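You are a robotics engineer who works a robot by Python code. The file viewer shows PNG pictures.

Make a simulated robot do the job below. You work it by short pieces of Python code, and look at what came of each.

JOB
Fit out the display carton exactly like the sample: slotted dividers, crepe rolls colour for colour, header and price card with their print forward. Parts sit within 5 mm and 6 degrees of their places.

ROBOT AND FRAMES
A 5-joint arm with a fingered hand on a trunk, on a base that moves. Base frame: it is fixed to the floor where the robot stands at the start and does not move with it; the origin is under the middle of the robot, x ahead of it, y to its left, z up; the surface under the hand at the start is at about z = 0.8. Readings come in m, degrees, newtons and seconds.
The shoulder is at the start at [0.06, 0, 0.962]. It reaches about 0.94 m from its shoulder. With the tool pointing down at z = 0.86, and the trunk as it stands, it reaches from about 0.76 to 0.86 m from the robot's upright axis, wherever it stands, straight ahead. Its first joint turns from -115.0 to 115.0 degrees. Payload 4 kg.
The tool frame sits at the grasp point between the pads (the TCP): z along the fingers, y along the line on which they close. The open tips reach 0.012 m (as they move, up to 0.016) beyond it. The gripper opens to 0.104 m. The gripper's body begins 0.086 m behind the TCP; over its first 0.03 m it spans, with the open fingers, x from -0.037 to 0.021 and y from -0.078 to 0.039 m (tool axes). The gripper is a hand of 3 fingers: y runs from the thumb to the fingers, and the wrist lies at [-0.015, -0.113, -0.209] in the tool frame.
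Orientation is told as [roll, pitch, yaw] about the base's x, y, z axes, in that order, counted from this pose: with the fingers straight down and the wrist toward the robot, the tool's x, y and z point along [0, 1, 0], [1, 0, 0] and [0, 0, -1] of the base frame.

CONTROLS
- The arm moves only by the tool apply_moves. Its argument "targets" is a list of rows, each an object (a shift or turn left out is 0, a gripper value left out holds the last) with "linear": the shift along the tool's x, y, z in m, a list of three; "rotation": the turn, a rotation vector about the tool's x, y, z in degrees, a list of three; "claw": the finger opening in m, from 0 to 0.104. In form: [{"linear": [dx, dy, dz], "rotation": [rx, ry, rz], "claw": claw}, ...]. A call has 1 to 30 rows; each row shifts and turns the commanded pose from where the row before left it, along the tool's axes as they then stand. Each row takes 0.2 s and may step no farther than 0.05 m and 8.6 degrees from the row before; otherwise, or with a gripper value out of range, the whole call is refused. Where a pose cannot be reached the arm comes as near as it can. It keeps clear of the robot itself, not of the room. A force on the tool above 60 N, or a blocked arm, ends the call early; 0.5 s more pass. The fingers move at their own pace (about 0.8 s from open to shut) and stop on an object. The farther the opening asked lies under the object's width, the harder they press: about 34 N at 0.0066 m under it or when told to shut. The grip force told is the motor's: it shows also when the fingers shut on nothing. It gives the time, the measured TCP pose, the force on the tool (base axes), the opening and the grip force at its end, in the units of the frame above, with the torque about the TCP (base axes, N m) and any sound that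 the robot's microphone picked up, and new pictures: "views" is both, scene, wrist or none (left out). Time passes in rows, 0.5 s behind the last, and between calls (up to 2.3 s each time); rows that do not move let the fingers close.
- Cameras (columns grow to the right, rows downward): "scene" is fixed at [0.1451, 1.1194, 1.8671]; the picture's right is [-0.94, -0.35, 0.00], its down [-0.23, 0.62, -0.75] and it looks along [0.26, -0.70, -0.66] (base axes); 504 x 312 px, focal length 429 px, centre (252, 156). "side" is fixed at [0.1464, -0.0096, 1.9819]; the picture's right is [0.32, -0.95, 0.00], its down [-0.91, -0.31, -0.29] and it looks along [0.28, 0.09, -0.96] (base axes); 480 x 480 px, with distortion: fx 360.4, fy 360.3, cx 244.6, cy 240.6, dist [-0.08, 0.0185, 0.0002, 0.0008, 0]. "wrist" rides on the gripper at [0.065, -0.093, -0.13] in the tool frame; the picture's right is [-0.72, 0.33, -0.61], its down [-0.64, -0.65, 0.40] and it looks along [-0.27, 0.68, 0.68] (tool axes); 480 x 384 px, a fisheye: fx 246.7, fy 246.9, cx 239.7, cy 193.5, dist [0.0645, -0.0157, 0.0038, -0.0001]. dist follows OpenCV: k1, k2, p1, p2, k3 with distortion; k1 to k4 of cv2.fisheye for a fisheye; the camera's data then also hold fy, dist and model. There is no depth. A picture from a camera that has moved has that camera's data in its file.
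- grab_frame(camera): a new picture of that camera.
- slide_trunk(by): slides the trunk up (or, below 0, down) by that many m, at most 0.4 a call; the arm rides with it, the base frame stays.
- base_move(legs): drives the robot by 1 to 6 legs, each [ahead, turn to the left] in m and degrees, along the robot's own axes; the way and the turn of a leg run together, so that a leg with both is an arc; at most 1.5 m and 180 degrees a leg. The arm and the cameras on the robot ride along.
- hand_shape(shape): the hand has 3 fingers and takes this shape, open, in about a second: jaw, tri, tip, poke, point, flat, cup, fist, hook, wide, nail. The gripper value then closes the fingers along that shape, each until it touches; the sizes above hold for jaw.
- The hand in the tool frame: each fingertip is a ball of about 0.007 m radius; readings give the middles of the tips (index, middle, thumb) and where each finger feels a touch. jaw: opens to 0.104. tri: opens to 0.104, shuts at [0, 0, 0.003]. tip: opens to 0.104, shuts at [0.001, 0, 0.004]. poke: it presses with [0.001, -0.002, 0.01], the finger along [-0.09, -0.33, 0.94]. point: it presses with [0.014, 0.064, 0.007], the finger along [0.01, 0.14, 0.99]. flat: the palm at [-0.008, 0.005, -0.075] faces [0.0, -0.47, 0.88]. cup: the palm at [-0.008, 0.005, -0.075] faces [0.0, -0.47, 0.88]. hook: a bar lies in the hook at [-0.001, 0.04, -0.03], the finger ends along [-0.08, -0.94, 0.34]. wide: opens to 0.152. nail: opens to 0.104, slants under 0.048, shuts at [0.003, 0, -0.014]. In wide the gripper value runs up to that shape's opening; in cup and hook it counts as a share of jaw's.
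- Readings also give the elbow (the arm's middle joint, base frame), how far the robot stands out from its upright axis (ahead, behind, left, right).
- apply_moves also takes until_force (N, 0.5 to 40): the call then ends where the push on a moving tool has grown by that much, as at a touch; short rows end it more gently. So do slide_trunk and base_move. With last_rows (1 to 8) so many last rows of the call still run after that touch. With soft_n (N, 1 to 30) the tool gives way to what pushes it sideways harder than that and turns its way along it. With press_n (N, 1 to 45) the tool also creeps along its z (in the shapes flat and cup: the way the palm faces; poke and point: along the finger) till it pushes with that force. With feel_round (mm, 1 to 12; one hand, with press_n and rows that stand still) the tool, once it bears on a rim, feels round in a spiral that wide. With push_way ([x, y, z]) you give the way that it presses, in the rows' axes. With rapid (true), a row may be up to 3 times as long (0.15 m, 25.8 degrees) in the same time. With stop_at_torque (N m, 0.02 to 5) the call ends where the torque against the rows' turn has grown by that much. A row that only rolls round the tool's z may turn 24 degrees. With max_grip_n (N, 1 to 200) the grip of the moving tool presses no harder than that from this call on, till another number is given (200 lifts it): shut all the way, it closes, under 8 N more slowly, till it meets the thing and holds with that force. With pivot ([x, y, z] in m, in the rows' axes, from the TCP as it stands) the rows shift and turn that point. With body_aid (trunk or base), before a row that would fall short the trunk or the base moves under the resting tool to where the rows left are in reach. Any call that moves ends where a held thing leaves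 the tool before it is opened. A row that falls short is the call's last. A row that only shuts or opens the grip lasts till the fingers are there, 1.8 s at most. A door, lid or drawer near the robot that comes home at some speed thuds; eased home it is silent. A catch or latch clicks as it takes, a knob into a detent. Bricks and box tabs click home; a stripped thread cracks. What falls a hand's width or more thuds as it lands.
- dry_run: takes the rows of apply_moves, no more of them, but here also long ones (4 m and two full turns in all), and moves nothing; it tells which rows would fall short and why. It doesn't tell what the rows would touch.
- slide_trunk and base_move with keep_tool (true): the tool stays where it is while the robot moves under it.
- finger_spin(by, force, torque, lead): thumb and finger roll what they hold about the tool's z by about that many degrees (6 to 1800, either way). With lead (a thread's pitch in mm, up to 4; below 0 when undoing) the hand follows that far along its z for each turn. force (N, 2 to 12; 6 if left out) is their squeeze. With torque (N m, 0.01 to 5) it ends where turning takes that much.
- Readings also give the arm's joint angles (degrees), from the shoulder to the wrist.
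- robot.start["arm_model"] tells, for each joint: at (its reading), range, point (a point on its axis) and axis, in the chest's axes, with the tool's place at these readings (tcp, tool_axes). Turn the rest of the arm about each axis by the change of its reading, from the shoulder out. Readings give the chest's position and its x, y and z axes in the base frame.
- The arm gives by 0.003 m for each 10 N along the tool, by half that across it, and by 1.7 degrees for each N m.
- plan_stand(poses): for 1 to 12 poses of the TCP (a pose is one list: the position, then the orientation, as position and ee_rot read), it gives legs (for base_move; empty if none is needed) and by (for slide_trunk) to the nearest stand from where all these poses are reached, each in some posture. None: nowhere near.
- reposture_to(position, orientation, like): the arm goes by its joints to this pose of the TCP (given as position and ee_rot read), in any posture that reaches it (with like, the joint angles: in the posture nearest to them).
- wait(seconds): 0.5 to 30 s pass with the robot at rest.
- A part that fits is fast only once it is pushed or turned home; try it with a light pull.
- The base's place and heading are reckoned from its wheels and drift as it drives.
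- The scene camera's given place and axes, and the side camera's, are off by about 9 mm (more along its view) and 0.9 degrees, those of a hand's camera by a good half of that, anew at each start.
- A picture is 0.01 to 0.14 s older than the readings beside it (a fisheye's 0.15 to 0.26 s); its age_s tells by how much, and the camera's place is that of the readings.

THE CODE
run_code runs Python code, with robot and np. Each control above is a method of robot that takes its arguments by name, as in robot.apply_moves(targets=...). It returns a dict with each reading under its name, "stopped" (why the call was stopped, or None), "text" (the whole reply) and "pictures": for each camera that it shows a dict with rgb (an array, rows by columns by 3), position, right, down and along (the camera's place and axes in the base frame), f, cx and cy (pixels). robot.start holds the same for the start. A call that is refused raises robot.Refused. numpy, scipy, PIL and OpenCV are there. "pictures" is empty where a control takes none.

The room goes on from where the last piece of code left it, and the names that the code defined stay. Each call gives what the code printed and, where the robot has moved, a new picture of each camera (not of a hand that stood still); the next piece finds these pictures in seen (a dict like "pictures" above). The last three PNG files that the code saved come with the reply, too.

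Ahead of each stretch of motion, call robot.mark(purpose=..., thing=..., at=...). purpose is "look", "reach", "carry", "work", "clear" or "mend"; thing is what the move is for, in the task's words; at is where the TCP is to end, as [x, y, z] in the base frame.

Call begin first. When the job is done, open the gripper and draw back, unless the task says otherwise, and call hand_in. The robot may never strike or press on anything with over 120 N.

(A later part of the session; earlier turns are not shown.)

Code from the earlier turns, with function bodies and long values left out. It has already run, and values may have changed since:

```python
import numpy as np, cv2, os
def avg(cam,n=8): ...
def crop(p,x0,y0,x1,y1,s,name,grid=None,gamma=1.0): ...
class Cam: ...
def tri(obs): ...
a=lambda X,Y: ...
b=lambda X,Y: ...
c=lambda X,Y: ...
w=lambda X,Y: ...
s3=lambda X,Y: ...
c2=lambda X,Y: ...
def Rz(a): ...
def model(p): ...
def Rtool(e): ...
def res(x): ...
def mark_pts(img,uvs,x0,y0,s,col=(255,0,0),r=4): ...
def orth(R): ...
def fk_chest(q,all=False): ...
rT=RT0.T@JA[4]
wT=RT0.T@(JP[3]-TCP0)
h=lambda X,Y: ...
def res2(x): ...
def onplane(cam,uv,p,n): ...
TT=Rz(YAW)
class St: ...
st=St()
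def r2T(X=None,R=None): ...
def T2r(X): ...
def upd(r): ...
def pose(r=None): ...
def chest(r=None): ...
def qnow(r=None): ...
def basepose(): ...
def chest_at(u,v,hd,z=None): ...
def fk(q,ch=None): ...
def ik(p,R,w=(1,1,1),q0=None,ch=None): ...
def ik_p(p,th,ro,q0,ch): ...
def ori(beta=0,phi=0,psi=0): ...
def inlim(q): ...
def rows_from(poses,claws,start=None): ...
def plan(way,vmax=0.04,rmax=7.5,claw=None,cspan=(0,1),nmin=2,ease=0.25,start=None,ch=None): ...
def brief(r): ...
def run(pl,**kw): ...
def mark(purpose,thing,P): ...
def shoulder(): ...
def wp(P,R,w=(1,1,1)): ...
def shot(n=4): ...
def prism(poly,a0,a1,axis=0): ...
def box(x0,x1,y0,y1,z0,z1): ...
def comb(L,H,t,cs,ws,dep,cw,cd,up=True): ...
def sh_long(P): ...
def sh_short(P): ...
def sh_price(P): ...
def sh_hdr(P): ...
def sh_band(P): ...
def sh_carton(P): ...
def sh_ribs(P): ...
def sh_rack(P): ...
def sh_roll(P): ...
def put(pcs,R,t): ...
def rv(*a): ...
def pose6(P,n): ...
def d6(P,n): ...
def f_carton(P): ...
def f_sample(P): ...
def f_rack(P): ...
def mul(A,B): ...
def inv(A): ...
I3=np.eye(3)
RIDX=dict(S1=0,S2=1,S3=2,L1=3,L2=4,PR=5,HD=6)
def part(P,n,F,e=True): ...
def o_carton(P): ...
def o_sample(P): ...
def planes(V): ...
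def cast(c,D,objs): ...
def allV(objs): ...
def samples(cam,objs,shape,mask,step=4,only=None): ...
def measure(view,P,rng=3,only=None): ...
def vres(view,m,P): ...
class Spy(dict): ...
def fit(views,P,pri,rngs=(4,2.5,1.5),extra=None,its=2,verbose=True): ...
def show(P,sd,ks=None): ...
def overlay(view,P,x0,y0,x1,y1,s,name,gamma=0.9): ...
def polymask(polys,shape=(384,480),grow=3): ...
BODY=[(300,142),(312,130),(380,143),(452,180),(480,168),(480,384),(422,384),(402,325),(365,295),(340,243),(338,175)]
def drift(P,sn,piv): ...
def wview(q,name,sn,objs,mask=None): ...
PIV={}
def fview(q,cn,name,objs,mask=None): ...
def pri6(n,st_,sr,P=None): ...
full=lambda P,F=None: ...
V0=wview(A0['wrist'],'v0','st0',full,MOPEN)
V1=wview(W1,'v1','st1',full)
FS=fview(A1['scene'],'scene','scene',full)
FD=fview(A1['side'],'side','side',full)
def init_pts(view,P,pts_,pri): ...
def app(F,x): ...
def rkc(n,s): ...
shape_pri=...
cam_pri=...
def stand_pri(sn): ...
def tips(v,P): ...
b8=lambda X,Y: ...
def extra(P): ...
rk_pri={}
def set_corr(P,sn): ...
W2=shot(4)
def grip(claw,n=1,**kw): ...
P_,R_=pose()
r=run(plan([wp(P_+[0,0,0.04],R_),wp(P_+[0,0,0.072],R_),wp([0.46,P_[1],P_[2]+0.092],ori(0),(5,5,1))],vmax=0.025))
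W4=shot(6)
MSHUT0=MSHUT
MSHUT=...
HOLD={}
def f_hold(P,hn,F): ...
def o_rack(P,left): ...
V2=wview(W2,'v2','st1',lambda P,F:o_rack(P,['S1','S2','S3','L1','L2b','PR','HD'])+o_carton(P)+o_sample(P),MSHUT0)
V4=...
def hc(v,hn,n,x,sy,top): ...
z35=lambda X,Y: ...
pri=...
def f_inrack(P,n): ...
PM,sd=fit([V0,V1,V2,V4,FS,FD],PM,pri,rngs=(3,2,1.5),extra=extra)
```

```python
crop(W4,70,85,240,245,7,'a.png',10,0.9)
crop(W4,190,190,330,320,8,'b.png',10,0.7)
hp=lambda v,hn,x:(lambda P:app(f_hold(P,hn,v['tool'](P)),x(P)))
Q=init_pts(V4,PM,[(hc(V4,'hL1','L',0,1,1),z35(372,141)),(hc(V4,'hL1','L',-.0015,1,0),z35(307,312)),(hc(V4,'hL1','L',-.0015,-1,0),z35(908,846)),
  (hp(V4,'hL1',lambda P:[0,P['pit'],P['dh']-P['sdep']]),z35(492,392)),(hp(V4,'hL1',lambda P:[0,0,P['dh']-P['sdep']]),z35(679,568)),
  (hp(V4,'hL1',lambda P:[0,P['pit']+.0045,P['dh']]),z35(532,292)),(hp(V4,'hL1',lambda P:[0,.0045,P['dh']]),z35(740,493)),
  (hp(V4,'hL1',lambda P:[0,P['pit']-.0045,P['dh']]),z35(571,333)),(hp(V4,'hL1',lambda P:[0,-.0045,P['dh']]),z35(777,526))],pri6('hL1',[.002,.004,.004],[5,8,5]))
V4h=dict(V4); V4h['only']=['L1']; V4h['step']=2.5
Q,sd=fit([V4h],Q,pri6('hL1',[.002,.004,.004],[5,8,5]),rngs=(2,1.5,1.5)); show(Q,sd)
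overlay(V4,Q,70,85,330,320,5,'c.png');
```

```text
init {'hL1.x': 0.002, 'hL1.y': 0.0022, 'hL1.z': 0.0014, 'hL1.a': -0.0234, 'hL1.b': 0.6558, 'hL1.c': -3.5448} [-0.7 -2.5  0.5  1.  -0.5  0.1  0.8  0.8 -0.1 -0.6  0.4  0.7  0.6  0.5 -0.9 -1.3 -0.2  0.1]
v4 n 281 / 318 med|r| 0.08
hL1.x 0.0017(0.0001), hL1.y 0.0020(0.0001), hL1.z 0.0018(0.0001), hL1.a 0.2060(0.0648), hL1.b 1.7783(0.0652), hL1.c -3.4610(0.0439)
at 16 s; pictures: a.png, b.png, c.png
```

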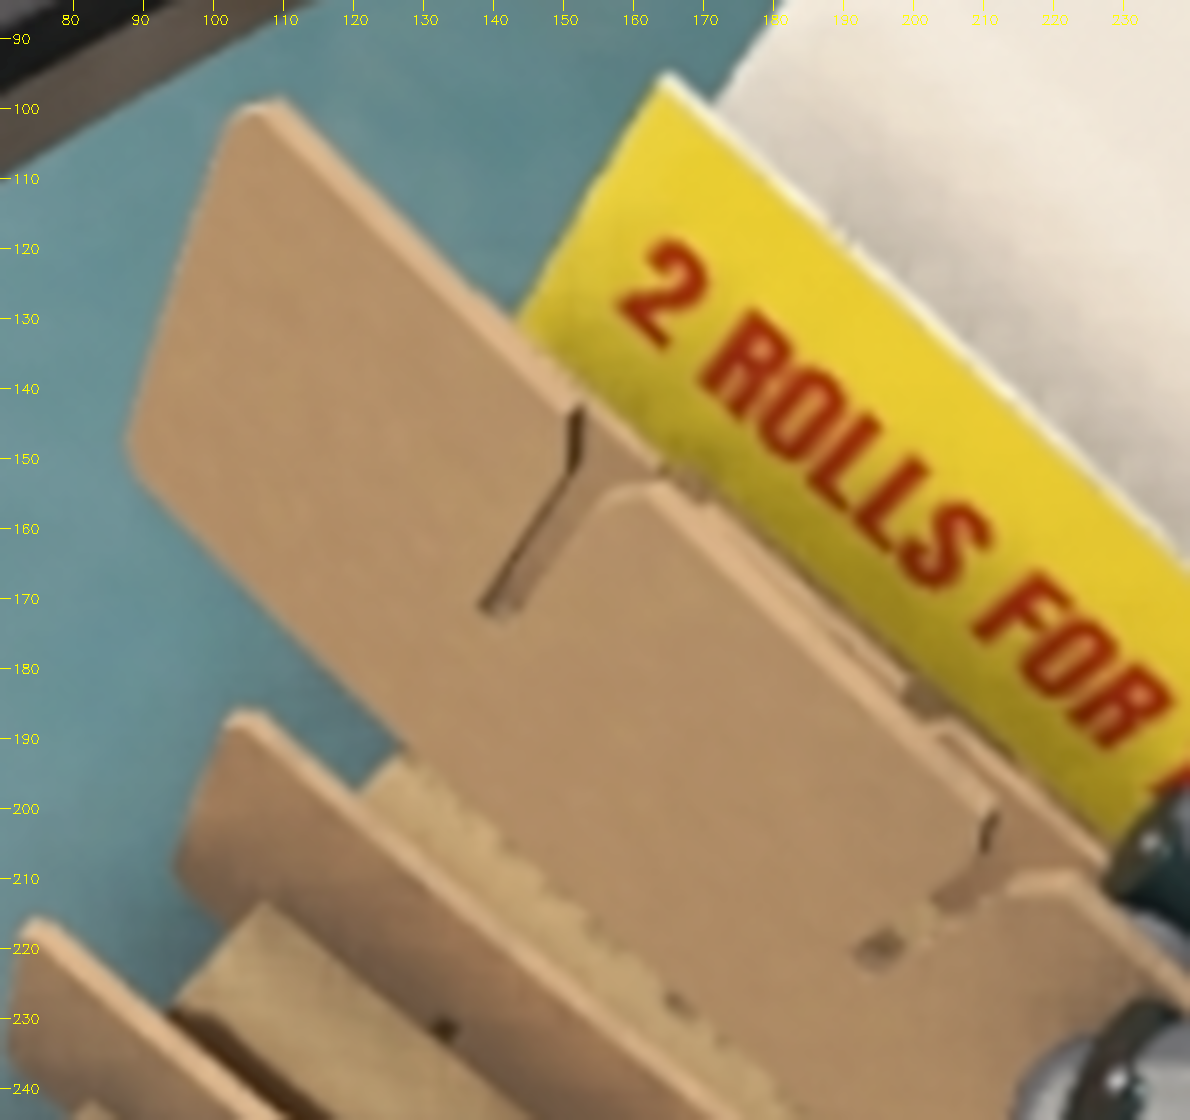

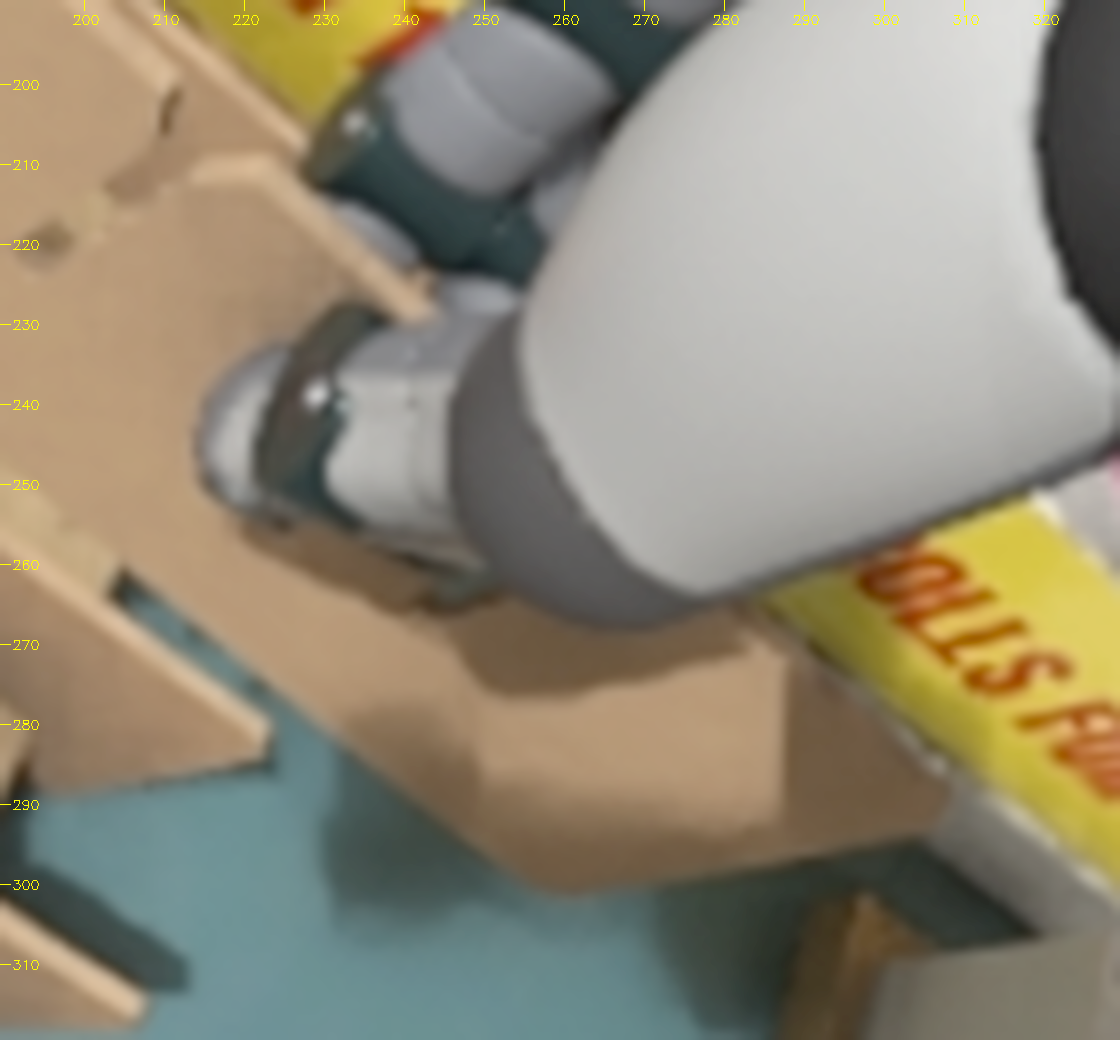

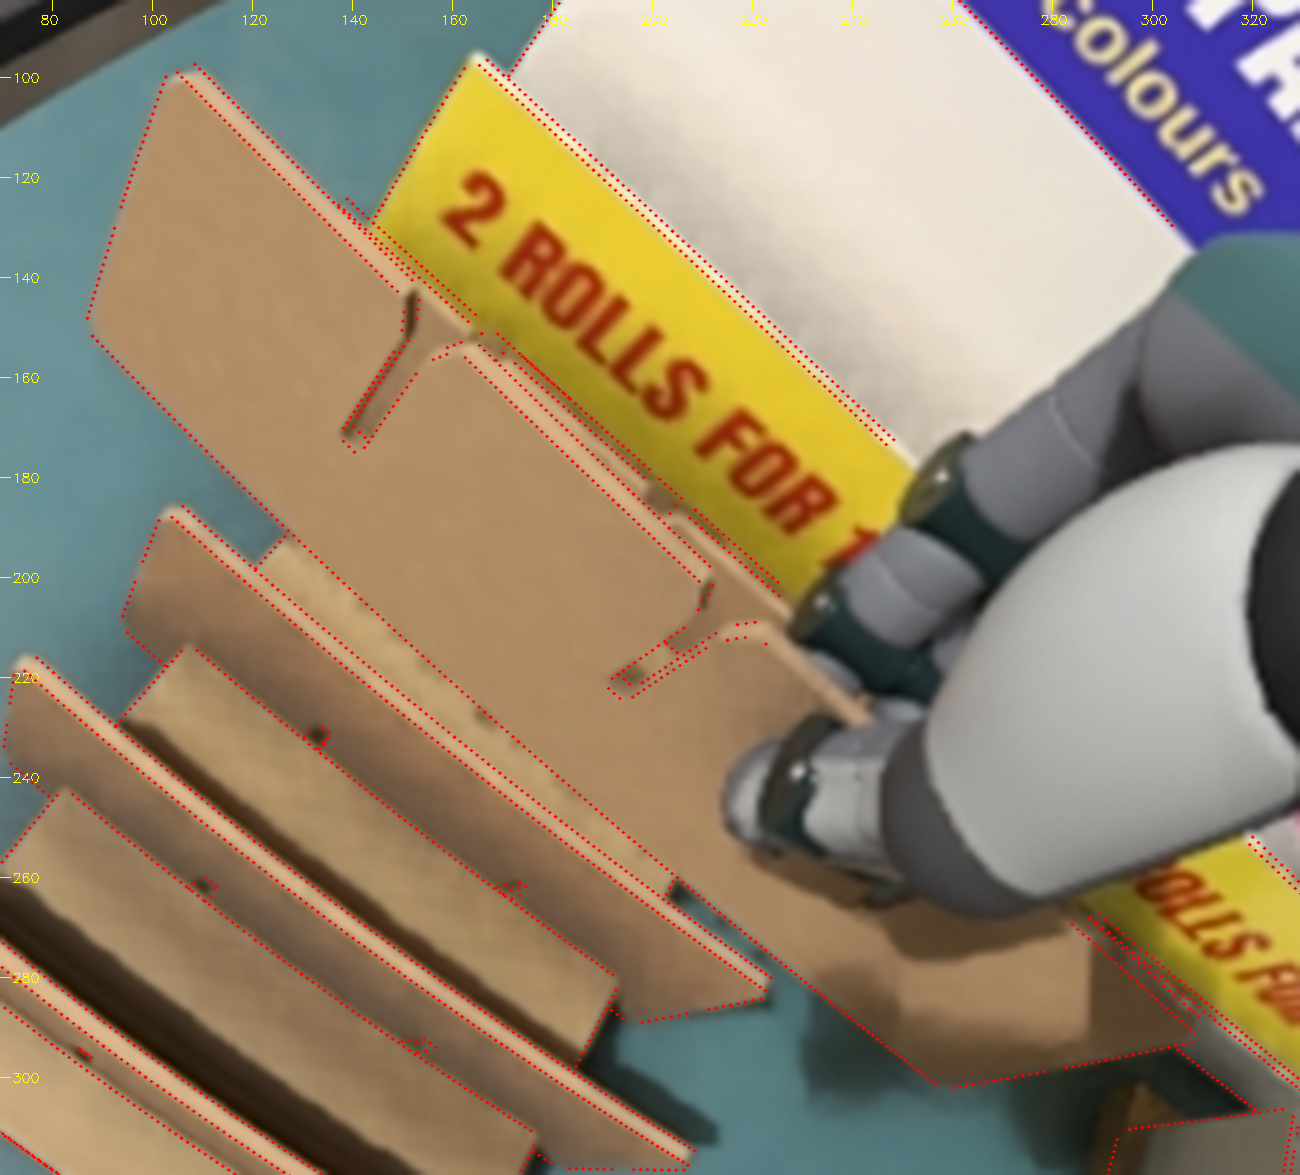

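```python
PM=Q; set_corr(PM,'st1')
ID=(I3,np.zeros(3))
def tool_for(P,hn,Fpart): return mul(Fpart,inv(f_hold(P,hn,ID)))
def azim_needed(Ft):
    r_=Ft[0]@rT; wpt=app(Ft,wT); return np.degrees(np.arctan2(r_[1],r_[0])),wpt
def base_for(Ft,hd,u=None,line=None):
    """base centre (u,v) with heading hd whose arm plane holds the roll axis"""
    az,wpt=azim_needed(Ft); n=np.array([-np.sin(np.radians(az)),np.cos(np.radians(az))]); hv=np.array([np.cos(np.radians(hd)),np.sin(np.radians(hd))])
    p,d=(np.array([u,0.]),np.array([0,1.])) if line is None else (np.array(line),hv)
    s=((wpt[:2]-0.06*hv-p)@n)/(d@n); return p+s*d,s,az
def in_carton(P,u,v,z,yaw=0): return mul(f_carton(P),(Rz(yaw),np.array([u,v,z])))
Ft=tool_for(PM,'hL1',in_carton(PM,PM['pit']/2,0,PM['ch']))
bp=basepose(); B,s,az=base_for(Ft,bp[2],line=bp[:2]); print(bp,B,s,az,Ft[1],ik(Ft[1],Ft[0],ch=chest_at(*B,bp[2])))
print('divider bottom now',app(f_hold(PM,'hL1',pose()[::-1]),[0,0,0]),'rim',PM['zt']+PM['ch'])
r=upd(robot.base_move(legs=[[float(s),0]])); brief(r); print(basepose())
W5=shot(6); A5={c_:avg(c_,4)[0] for c_ in('scene','side')}
crop(W5,0,60,400,384,3.5,'a.png',20,0.9)
```

```text
[-0.005   0.4597 90.7885] [0.0003 0.0719] -0.38782040172915067 3.1564832951185475 [0.4601 0.1721 0.9155] (array([ 87.6384,  -0.8886, 126.4658,  15.6445,  -0.4231]), array([-0.0046, -0.0003, -0.0034]), array([-0.,  0.,  0.]))
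divider bottom now [0.4598 0.5602 0.8898] rim 0.8629238620524318
t 18.7 stop None P [0.464  0.1632 0.9428] F [-0.8298  0.6644 -0.4   ] grip 0.0001 20.1 q [ 90.5  -1.8 121.9  23.1  -0.4]
   touch [[0.006, 0.0011, 0.0025], [-0.0101, 0.0014, 0.0045], [0.0005, -0.0009, 0.003]]
[ 0.0027  0.0815 91.4587]
at 19 s; pictures: scene, wrist, side, a.png
```

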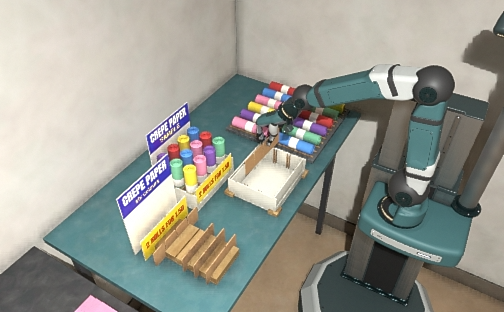

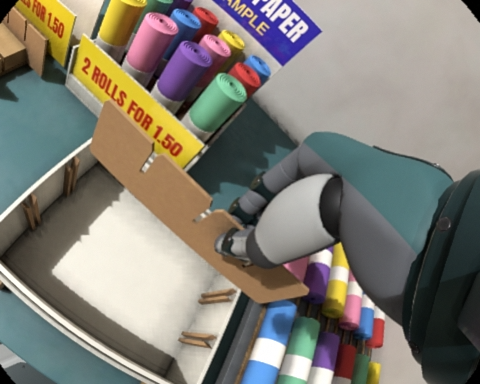

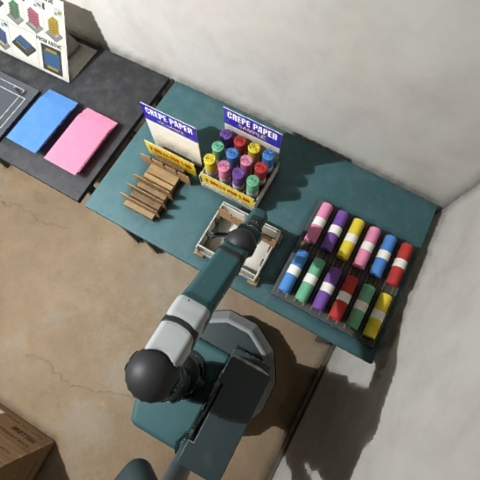

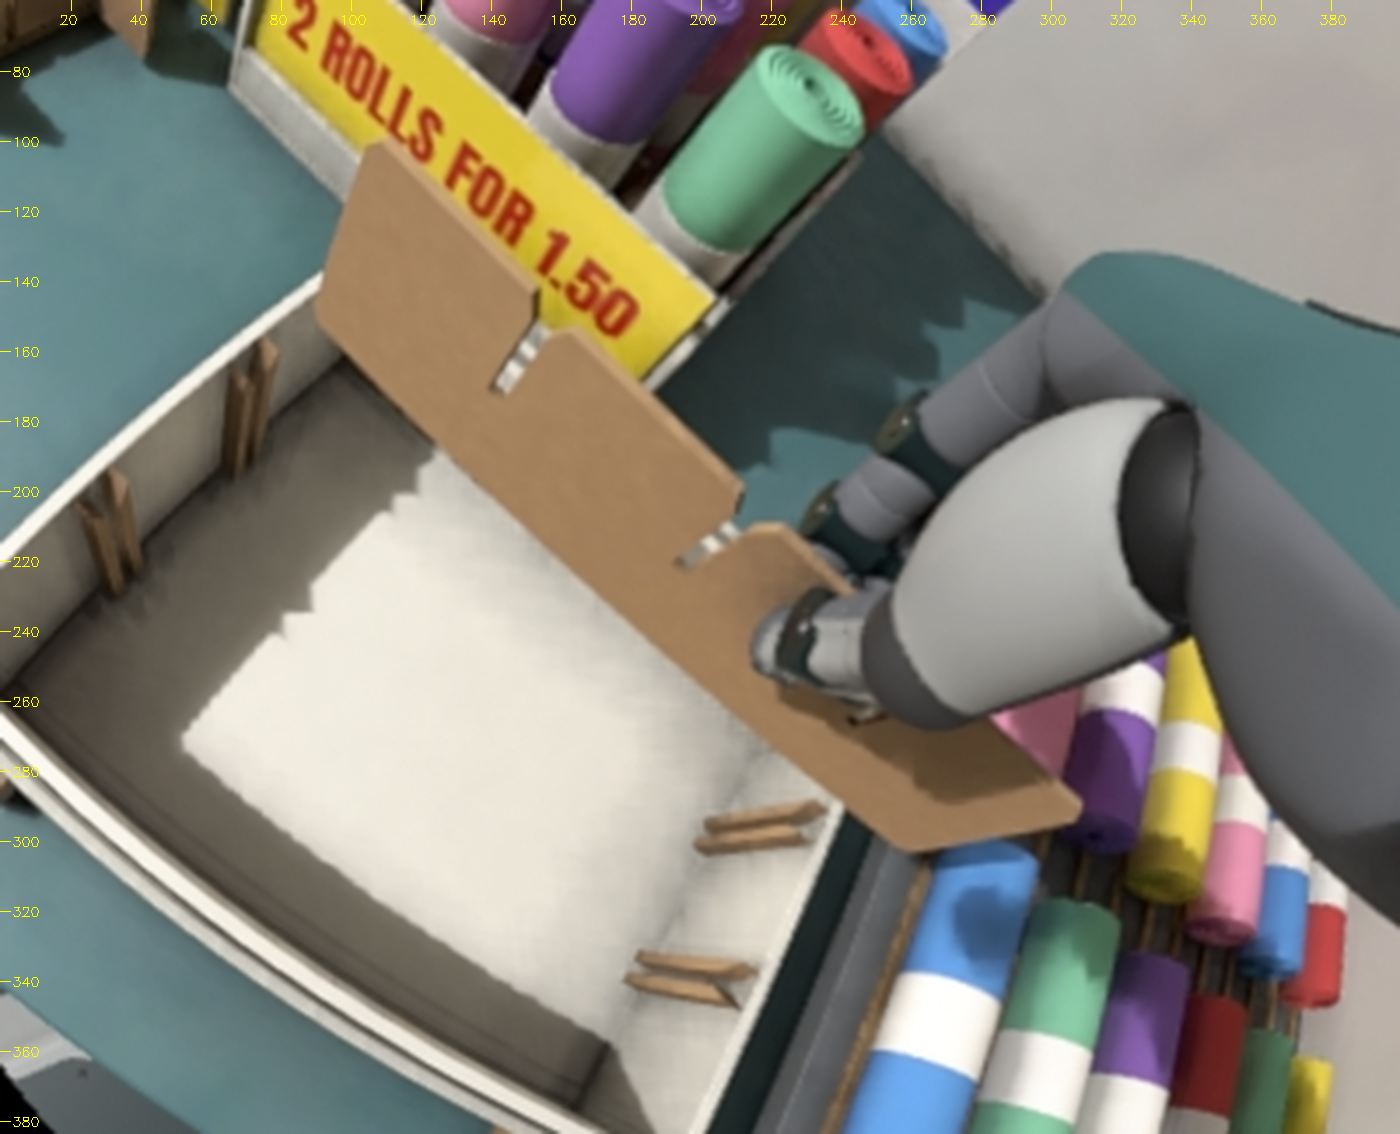

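```python
def newstand(sn,P):
    """start a new stand with the drift carried over"""
    r=st.r; piv=TT.T@np.array(r['chest position']); piv[2]=0; X=r2T(r['chest position']); PIV[sn]=piv
    P.update({sn+'.x':float(X[0]-piv[0]),sn+'.y':float(X[1]-piv[1]),sn+'.c':float(st.corr[2]),sn+'.z':float(st.corr[3])})
def stand_pri(sn,P=None):
    P=P or {}; return {sn+'.x':(P.get(sn+'.x',0),.03),sn+'.y':(P.get(sn+'.y',0),.03),sn+'.c':(P.get(sn+'.c',0),3)}
def cp6(P,a,b):
    for k in('.x','.y','.z','.a','.b','.c'): P[b+k]=P.get(a+k,0)
newstand('st2',PM); HOLD['hL1b']=HOLD['hL1']; cp6(PM,'hL1','hL1b')
LEFT=['S1','S2','S3','L2c','PR','HD']
V5=wview(W5,'v5','st2',lambda P,F:o_rack(P,LEFT)+o_carton(P)+o_sample(P)+part(P,'L1',f_hold(P,'hL1b',F)))
cc=lambda x:(lambda P:app(f_carton(P),x(P)))
PM=init_pts(V5,PM,[(cc(lambda P:[-P['iu']/2,-P['iv']/2,P['fl']]),z35(608,1045)),(cc(lambda P:[P['iu']/2,P['iv']/2,P['fl']]),z35(342,368)),
  (cc(lambda P:[P['pit']/2,P['iv']/2-.004,P['fl']]),z35(243,470)),(cc(lambda P:[-P['pit']/2,P['iv']/2-.004,P['fl']]),z35(127,584)),
  (cc(lambda P:[P['pit']/2,-P['iv']/2+.004,P['fl']]),z35(701,836)),(cc(lambda P:[-P['pit']/2,-P['iv']/2+.004,P['fl']]),z35(632,970))],stand_pri('st2',PM))
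crop(W5,10,140,100,240,11,'a.png',10,0.8)
crop(W5,165,275,255,365,12,'b.png',10,1.0)
overlay(V5,PM,0,40,340,384,4,'c.png');
```

```text
init {'st2.x': -0.0006, 'st2.y': 0.0143, 'st2.c': -2.9529} [-3.4 19.9 -1.  -1.6  0.2 -1.1  0.1  0.5  4.9 -0.2  6.2  0. ]
at 19 s; pictures: a.png, b.png, c.png
```

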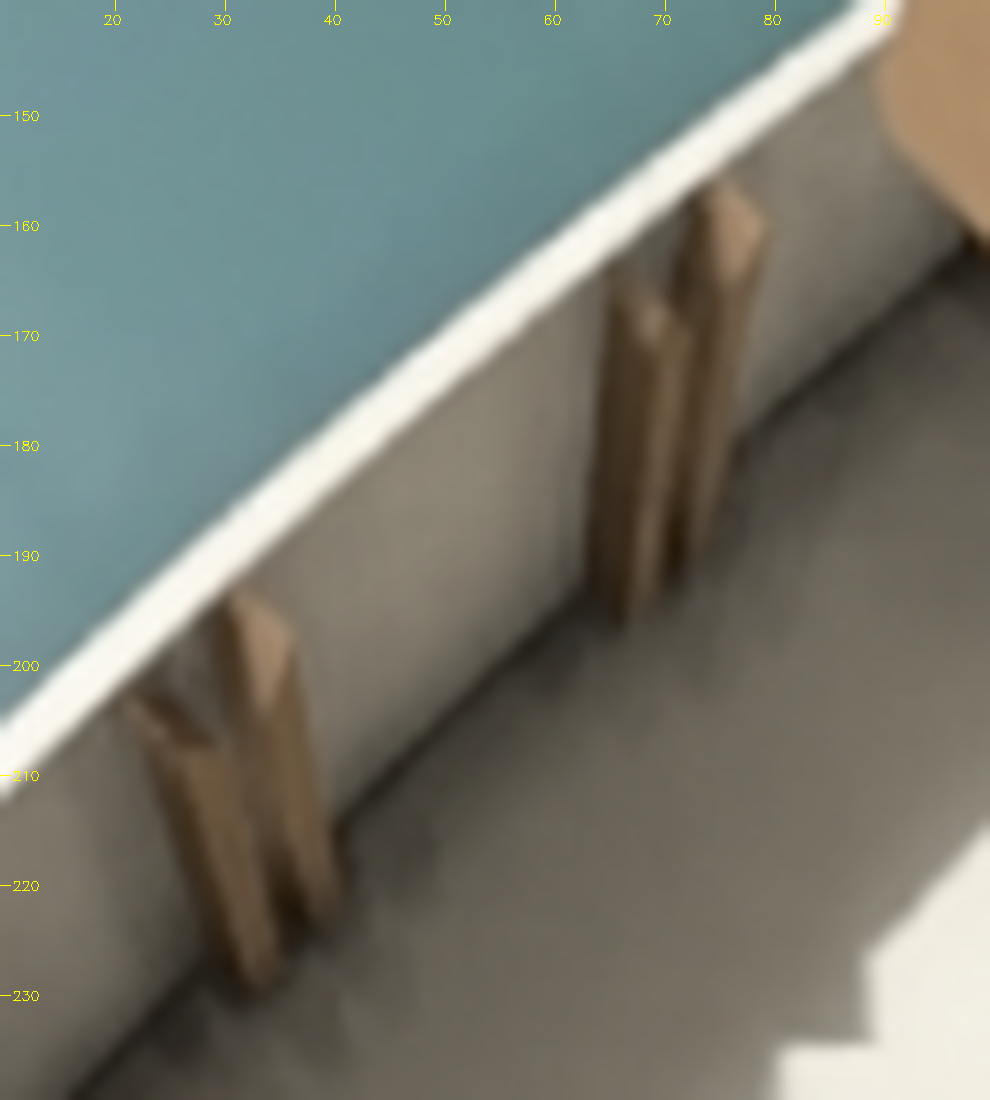

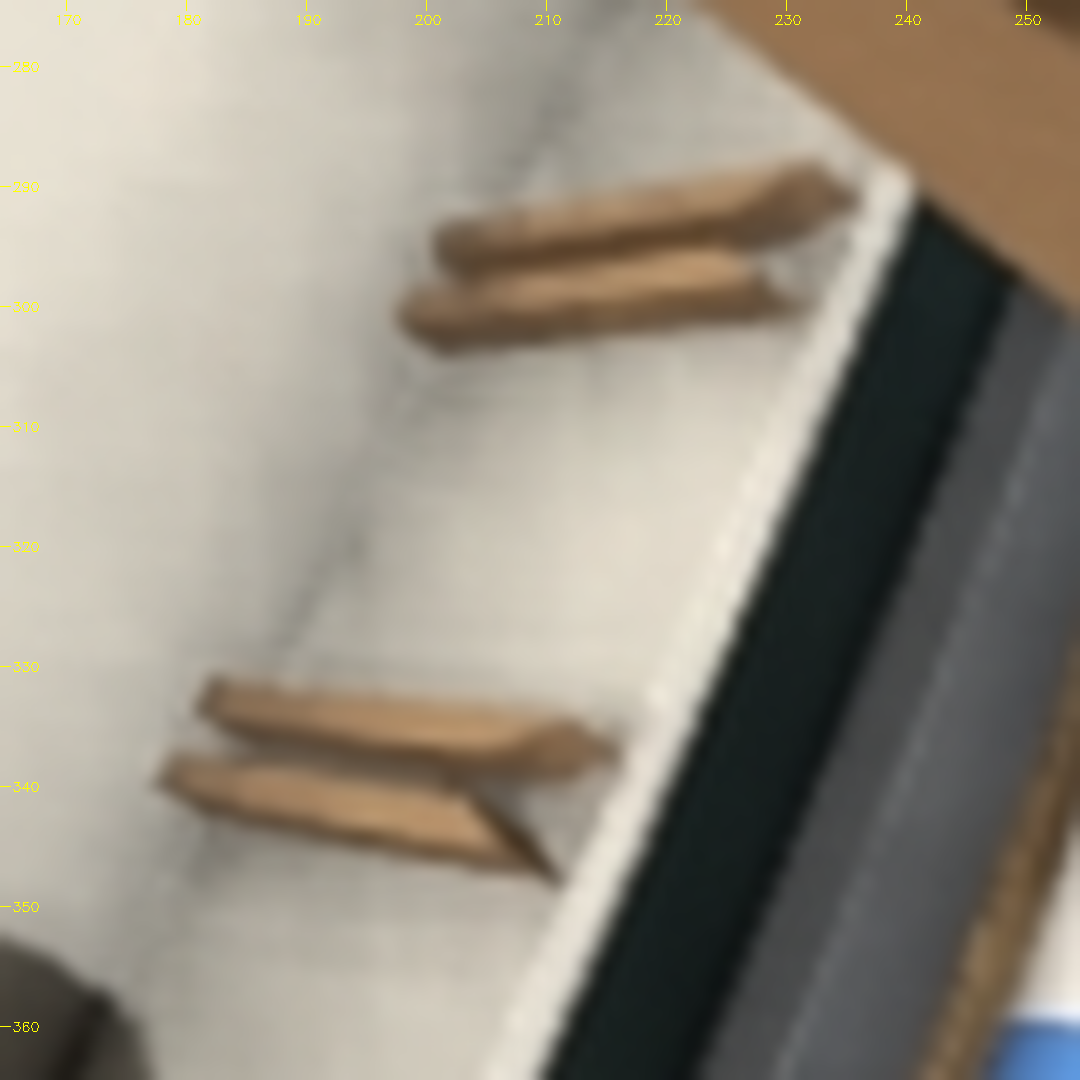

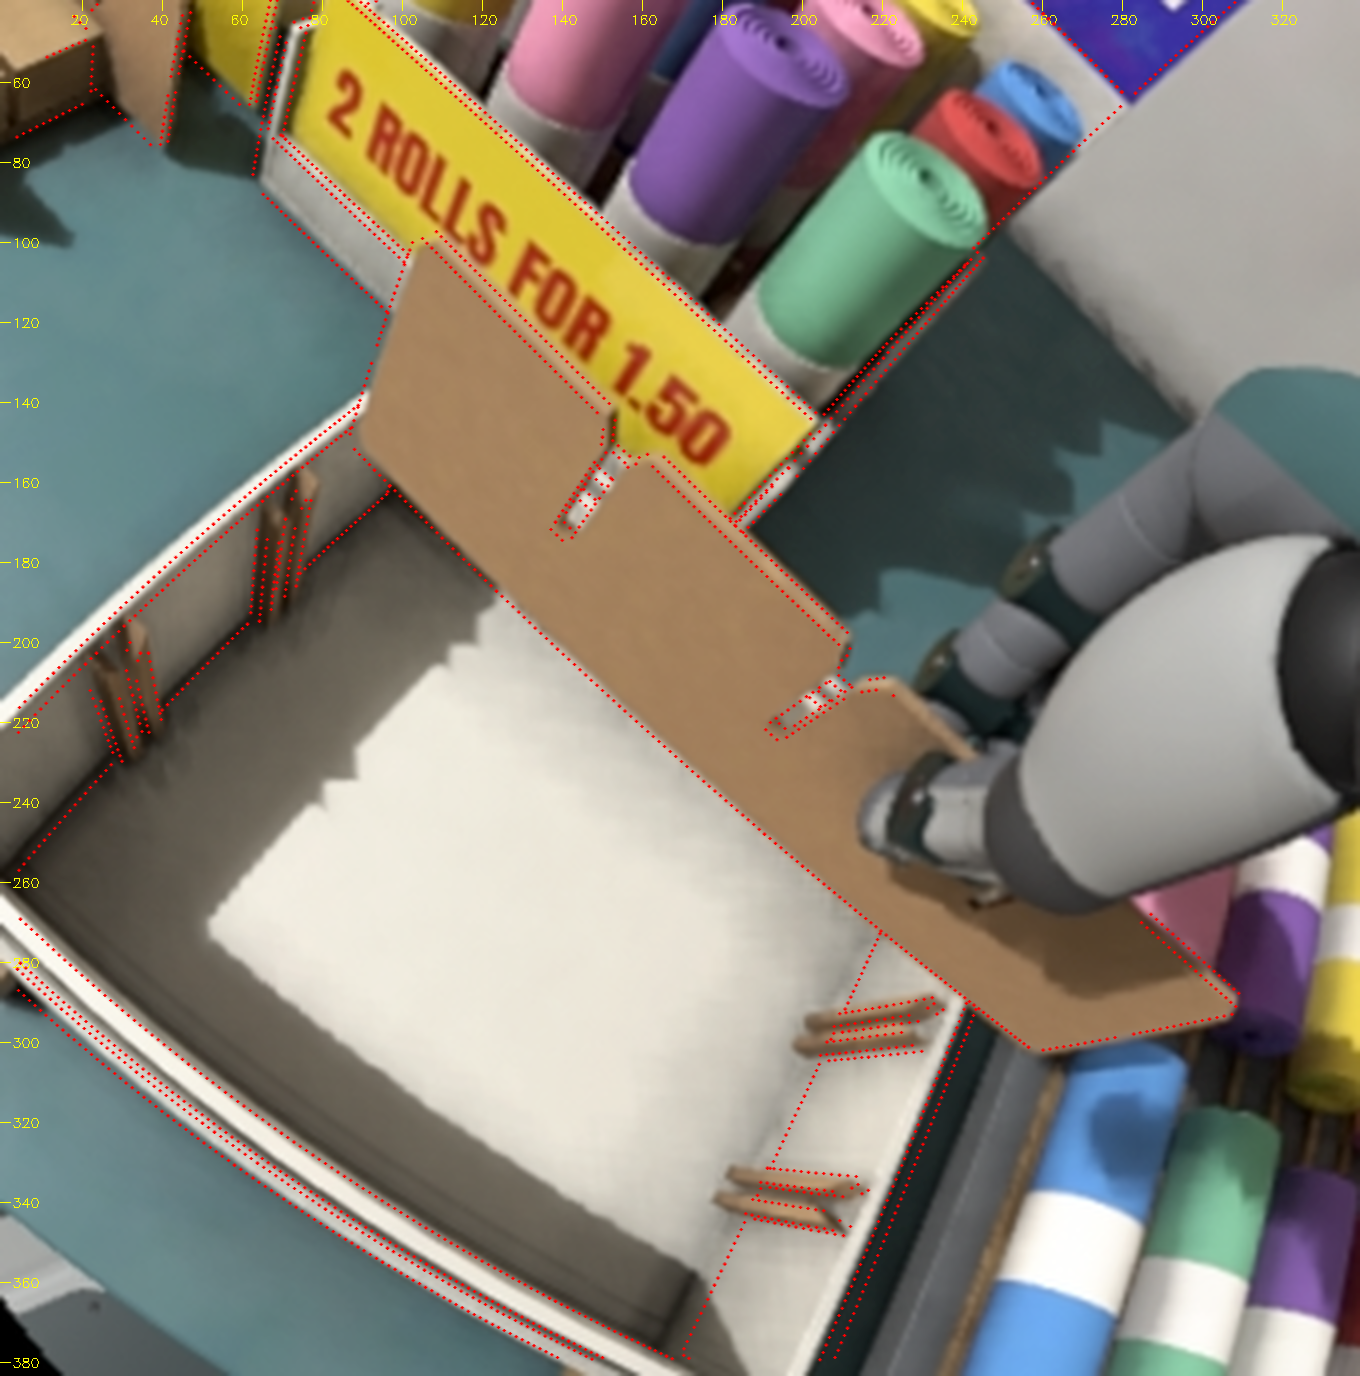

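```python
def sh_ribs(P):
    o=[];b=P['iv']/2;g=P['rg']/2;w=P['rw'];H=P['rh']
    for s in(1,-1):
        for c_ in(-P['pit']/2,P['pit']/2):
            for k in(1,-1):
                o.append(prism([(c_+k*g,P['fl']),(c_+k*(g+w),P['fl']),(c_+k*(g+w),H),(c_+k*g,H-P['rc'])],s*b,s*(b-P['rd']),1))
    return o
PM.update(rg=0.0045,rw=0.004,rd=0.006,rh=0.066,rc=0.008,iv=0.2105)
V5c=dict(V5); V5c['only']=['carton','ribs']; V5c['step']=3
Q,sd=fit([V5c],PM,{**stand_pri('st2',PM),'st2.z':(0,0.003),**pri6('v5',0,.15),'ch':(0.07,.003),'iv':(.21,.003),'iu':(.157,.003)},rngs=(4,3,2,1.5)); show(Q,sd)
Q['st2.z']=0
V5h=dict(V5); V5h['only']=['L1']; V5h['step']=2.5
Q,sd=fit([V5h],Q,pri6('hL1b',[.002,.004,.004],[5,8,5]),rngs=(3,2,1.5)); show(Q,sd)
shape_pri.update(rg=(0.0045,0.0007),rw=(0.004,0.0007),rd=(0.006,0.001),rh=(0.066,0.003),rc=(0.008,0.002),rz=(0.004,0.002),zt=(0.794,0.01),dh=(0.062,0.003),ph=(0.088,0.003))
def extra2(P):
    r=list(extra(P))
    for hn,y0 in (('hL1',0.0002),('hL1b',0.0002)): r.append((P[hn+'.x']-y0)/0.0004)
    return np.array(r)
pri={**shape_pri,**cam_pri,**rk_pri,**stand_pri('st1'),**stand_pri('st2'),**pri6('hL1',[.002,.004,.004],[5,8,5]),**pri6('hL1b',[.002,.004,.004],[5,8,5]),**pri6('rkL2b',[.001,.001,0],[0,3,1]),**pri6('rkL2c',[.001,.001,0],[0,3,1])}
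for v in('v0','v1','v2','v4','v5'): pri.update(pri6(v,.0006,.12))
PM,sd=fit([V0,V1,V2,V4,V5,FS,FD],Q,pri,rngs=(2.5,2,1.5),extra=extra2); show(PM,sd); print(np.round(extra2(PM),1))
overlay(V5,PM,0,40,340,384,4,'c.png'); overlay(V0,PM,0,130,200,384,5,'a.png');
```

```text
v5 n 520 / 632 med|r| 0.3
st2.x 0.0041(0.0003), st2.y 0.0071(0.0012), st2.c -2.3164(0.1515), st2.z -0.0050(0.0005), v5.a 1.1897(0.0519), v5.b 0.9805(0.0844), v5.c -0.0098(0.1497), ch 0.0745(0.0003), iv 0.2061(0.0003), iu 0.1541(0.0003)
v5 n 297 / 317 med|r| 0.13
hL1b.x 0.0019(0.0001), hL1b.y 0.0020(0.0000), hL1b.z 0.0017(0.0001), hL1b.a -0.0928(0.0650), hL1b.b 1.8783(0.0568), hL1b.c -4.3633(0.0444)
v0 n 771 / 831 med|r| 0.14
v1 n 1199 / 1296 med|r| 0.1
v2 n 1129 / 1211 med|r| 0.09
v4 n 1123 / 1206 med|r| 0.11
v5 n 897 / 1077 med|r| 0.22
scene n 864 / 962 med|r| 0.16
side n 763 / 908 med|r| 0.18
zt 0.7940(0.0009), ll 0.2069(0.0006), sl 0.1547(0.0005), dh 0.0627(0.0003), pit 0.0538(0.0002), hw 0.2070(0.0006), ph 0.0886(0.0003), hh 0.2420(0.0007), hb 0.0796(0.0002), iu 0.1570(0.0004), iv 0.2087(0.0006), ch 0.0727(0.0003), gap 0.0042(0.0001), gapf 0.0052(0.0001), lip 0.0271(0.0002), pz 0.0032(0.0003), rg 0.0044(0.0001), rw 0.0043(0.0001), rh 0.0672(0.0009), rd 0.0065(0.0001), dt 0.0032(0.0000), ct 0.0033(0.0001), wt 0.0042(0.0000), ws 0.0042(0.0001), sdep 0.0319(0.0002), chw 0.0025(0.0006), chd 0.0070(0.0015), rp 0.0406(0.0001), kl 0.1208(0.0004), kh 0.0298(0.0002), k0 0.0192(0.0001), hu0 0.2440(0.0007), r0 0.3815(0.0014), rv 0.5597(0.0015), ryaw -0.0079(0.1656), cu 0.4319(0.0008), cv 0.1963(0.0008), cyaw -0.2295(0.1639), su 0.6569(0.0009), sv 0.3183(0.0010), syaw -0.2394(0.1650), fl 0.0025(0.0002), rz 0.0051(0.0002), rc 0.0076(0.0012), scene.x -0.0030(0.0034), scene.y -0.0004(0.0025), scene.z -0.0116(0.0042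), scene.a -0.3398(0.0973), scene.b 0.0145(0.1270), scene.c -0.2148(0.1336), side.x -0.0041(0.0027), side.y 0.0054(0.0028), side.z -0.0040(0.0032), side.a -0.0961(0.1281), side.b 0.1922(0.1245), side.c -0.0345(0.1581), wc.x 0.0042(0.0005), wc.y 0.0030(0.0006), wc.z -0.0065(0.0008), wc.a -0.3385(0.1246), wc.b -0.4240(0.1031), wc.c -0.1346(0.1250), wf 0.0027(0.0007), wcx 1.0136(0.3101), wcy -0.0300(0.3150), rkS1.x 0.0006(0.0001), rkS1.y -0.0004(0.0004), rkS1.b 0.1209(0.1174), rkS1.c -0.0818(0.0443), rkS2.x 0.0009(0.0001), rkS2.y -0.0002(0.0001), rkS2.b -0.1494(0.0794), rkS2.c -0.1053(0.0301), rkS3.x 0.0008(0.0001), rkS3.y -0.0002(0.0001), rkS3.b -0.0956(0.1025), rkS3.c -0.0307(0.0332), rkL1.x 0.0007(0.0001), rkL1.y -0.0002(0.0001), rkL1.b -0.0649(0.1047), rkL1.c -0.0295(0.0344), rkL2.x 0.0006(0.0002), rkL2.y -0.0001(0.0001), rkL2.b -0.1819(0.1402), rkL2.c 0.0386(0.0514), rkPR.x 0.0000(0.0002), rkPR.y -0.0005(0.0001), rkPR.b 0.2284(0.1351), rkPR.c 0.0500(0.0534), rkHD.x -0.0008(0.0003), rkHD.y -0.0000(0.0001), rkHD.b 1.5297(0.0975), rkHD.c 0.1284(0.0699), st1.x 0.0164(0.0013), st1.y 0.0052(0.0018), st1.c -1.8818(0.1379), st2.x 0.0011(0.0009), st2.y 0.0090(0.0016), st2.c -2.3881(0.1654), hL1.x 0.0004(0.0003), hL1.y 0.0029(0.0005), hL1.z 0.0029(0.0007), hL1.a 0.1207(0.1022), hL1.b 1.7746(0.1481), hL1.c -3.5289(0.1815), hL1b.x 0.0006(0.0003), hL1b.y 0.0029(0.0005), hL1b.z 0.0027(0.0007), hL1b.a -0.2250(0.1009), hL1b.b 1.8358(0.1430), hL1b.c -4.4703(0.1816), rkL2b.x 0.0003(0.0004), rkL2b.y -0.0002(0.0001), rkL2b.b 2.3134(0.4036), rkL2b.c 0.0062(0.1063), rkL2c.x 0.0008(0.0004), rkL2c.y 0.0010(0.0002), rkL2c.b 2.2825(0.4181), rkL2c.c -0.0075(0.0927), v0.x -0.0001(0.0006), v0.y 0.0001(0.0006), v0.z 0.0024(0.0004), v0.a -0.0598(0.0623), v0.b 0.2206(0.0627), v0.c -0.0584(0.1123), v1.x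 0.0008(0.0004), v1.y 0.0004(0.0004), v1.z 0.0002(0.0003), v1.a -0.0675(0.0585), v1.b 0.0050(0.0572), v1.c 0.0129(0.0698), v2.x -0.0003(0.0004), v2.y -0.0003(0.0003), v2.z -0.0006(0.0004), v2.a -0.0008(0.0577), v2.b -0.0356(0.0573), v2.c 0.0795(0.0698), v4.x -0.0005(0.0004), v4.y -0.0002(0.0004), v4.z -0.0015(0.0003), v4.a -0.3400(0.0593), v4.b -0.0061(0.0571), v4.c -0.0526(0.0700), v5.x 0.0000(0.0006), v5.y -0.0000(0.0006), v5.z -0.0005(0.0003), v5.a 0.5540(0.0591), v5.b -0.1522(0.0623), v5.c 0.0036(0.1198)
[-0.   0.3 -0.7  1.7 -0.5  0.6  0.  -0.1 -0.7 -0.3  1.  -1.4  1.  -1.   1.3  0.6  0.6 -0.5 -0.6  0.8  0.1  1.1 -1.   0.3  0.4  0.9]
at 19 s; pictures: c.png, a.png
```

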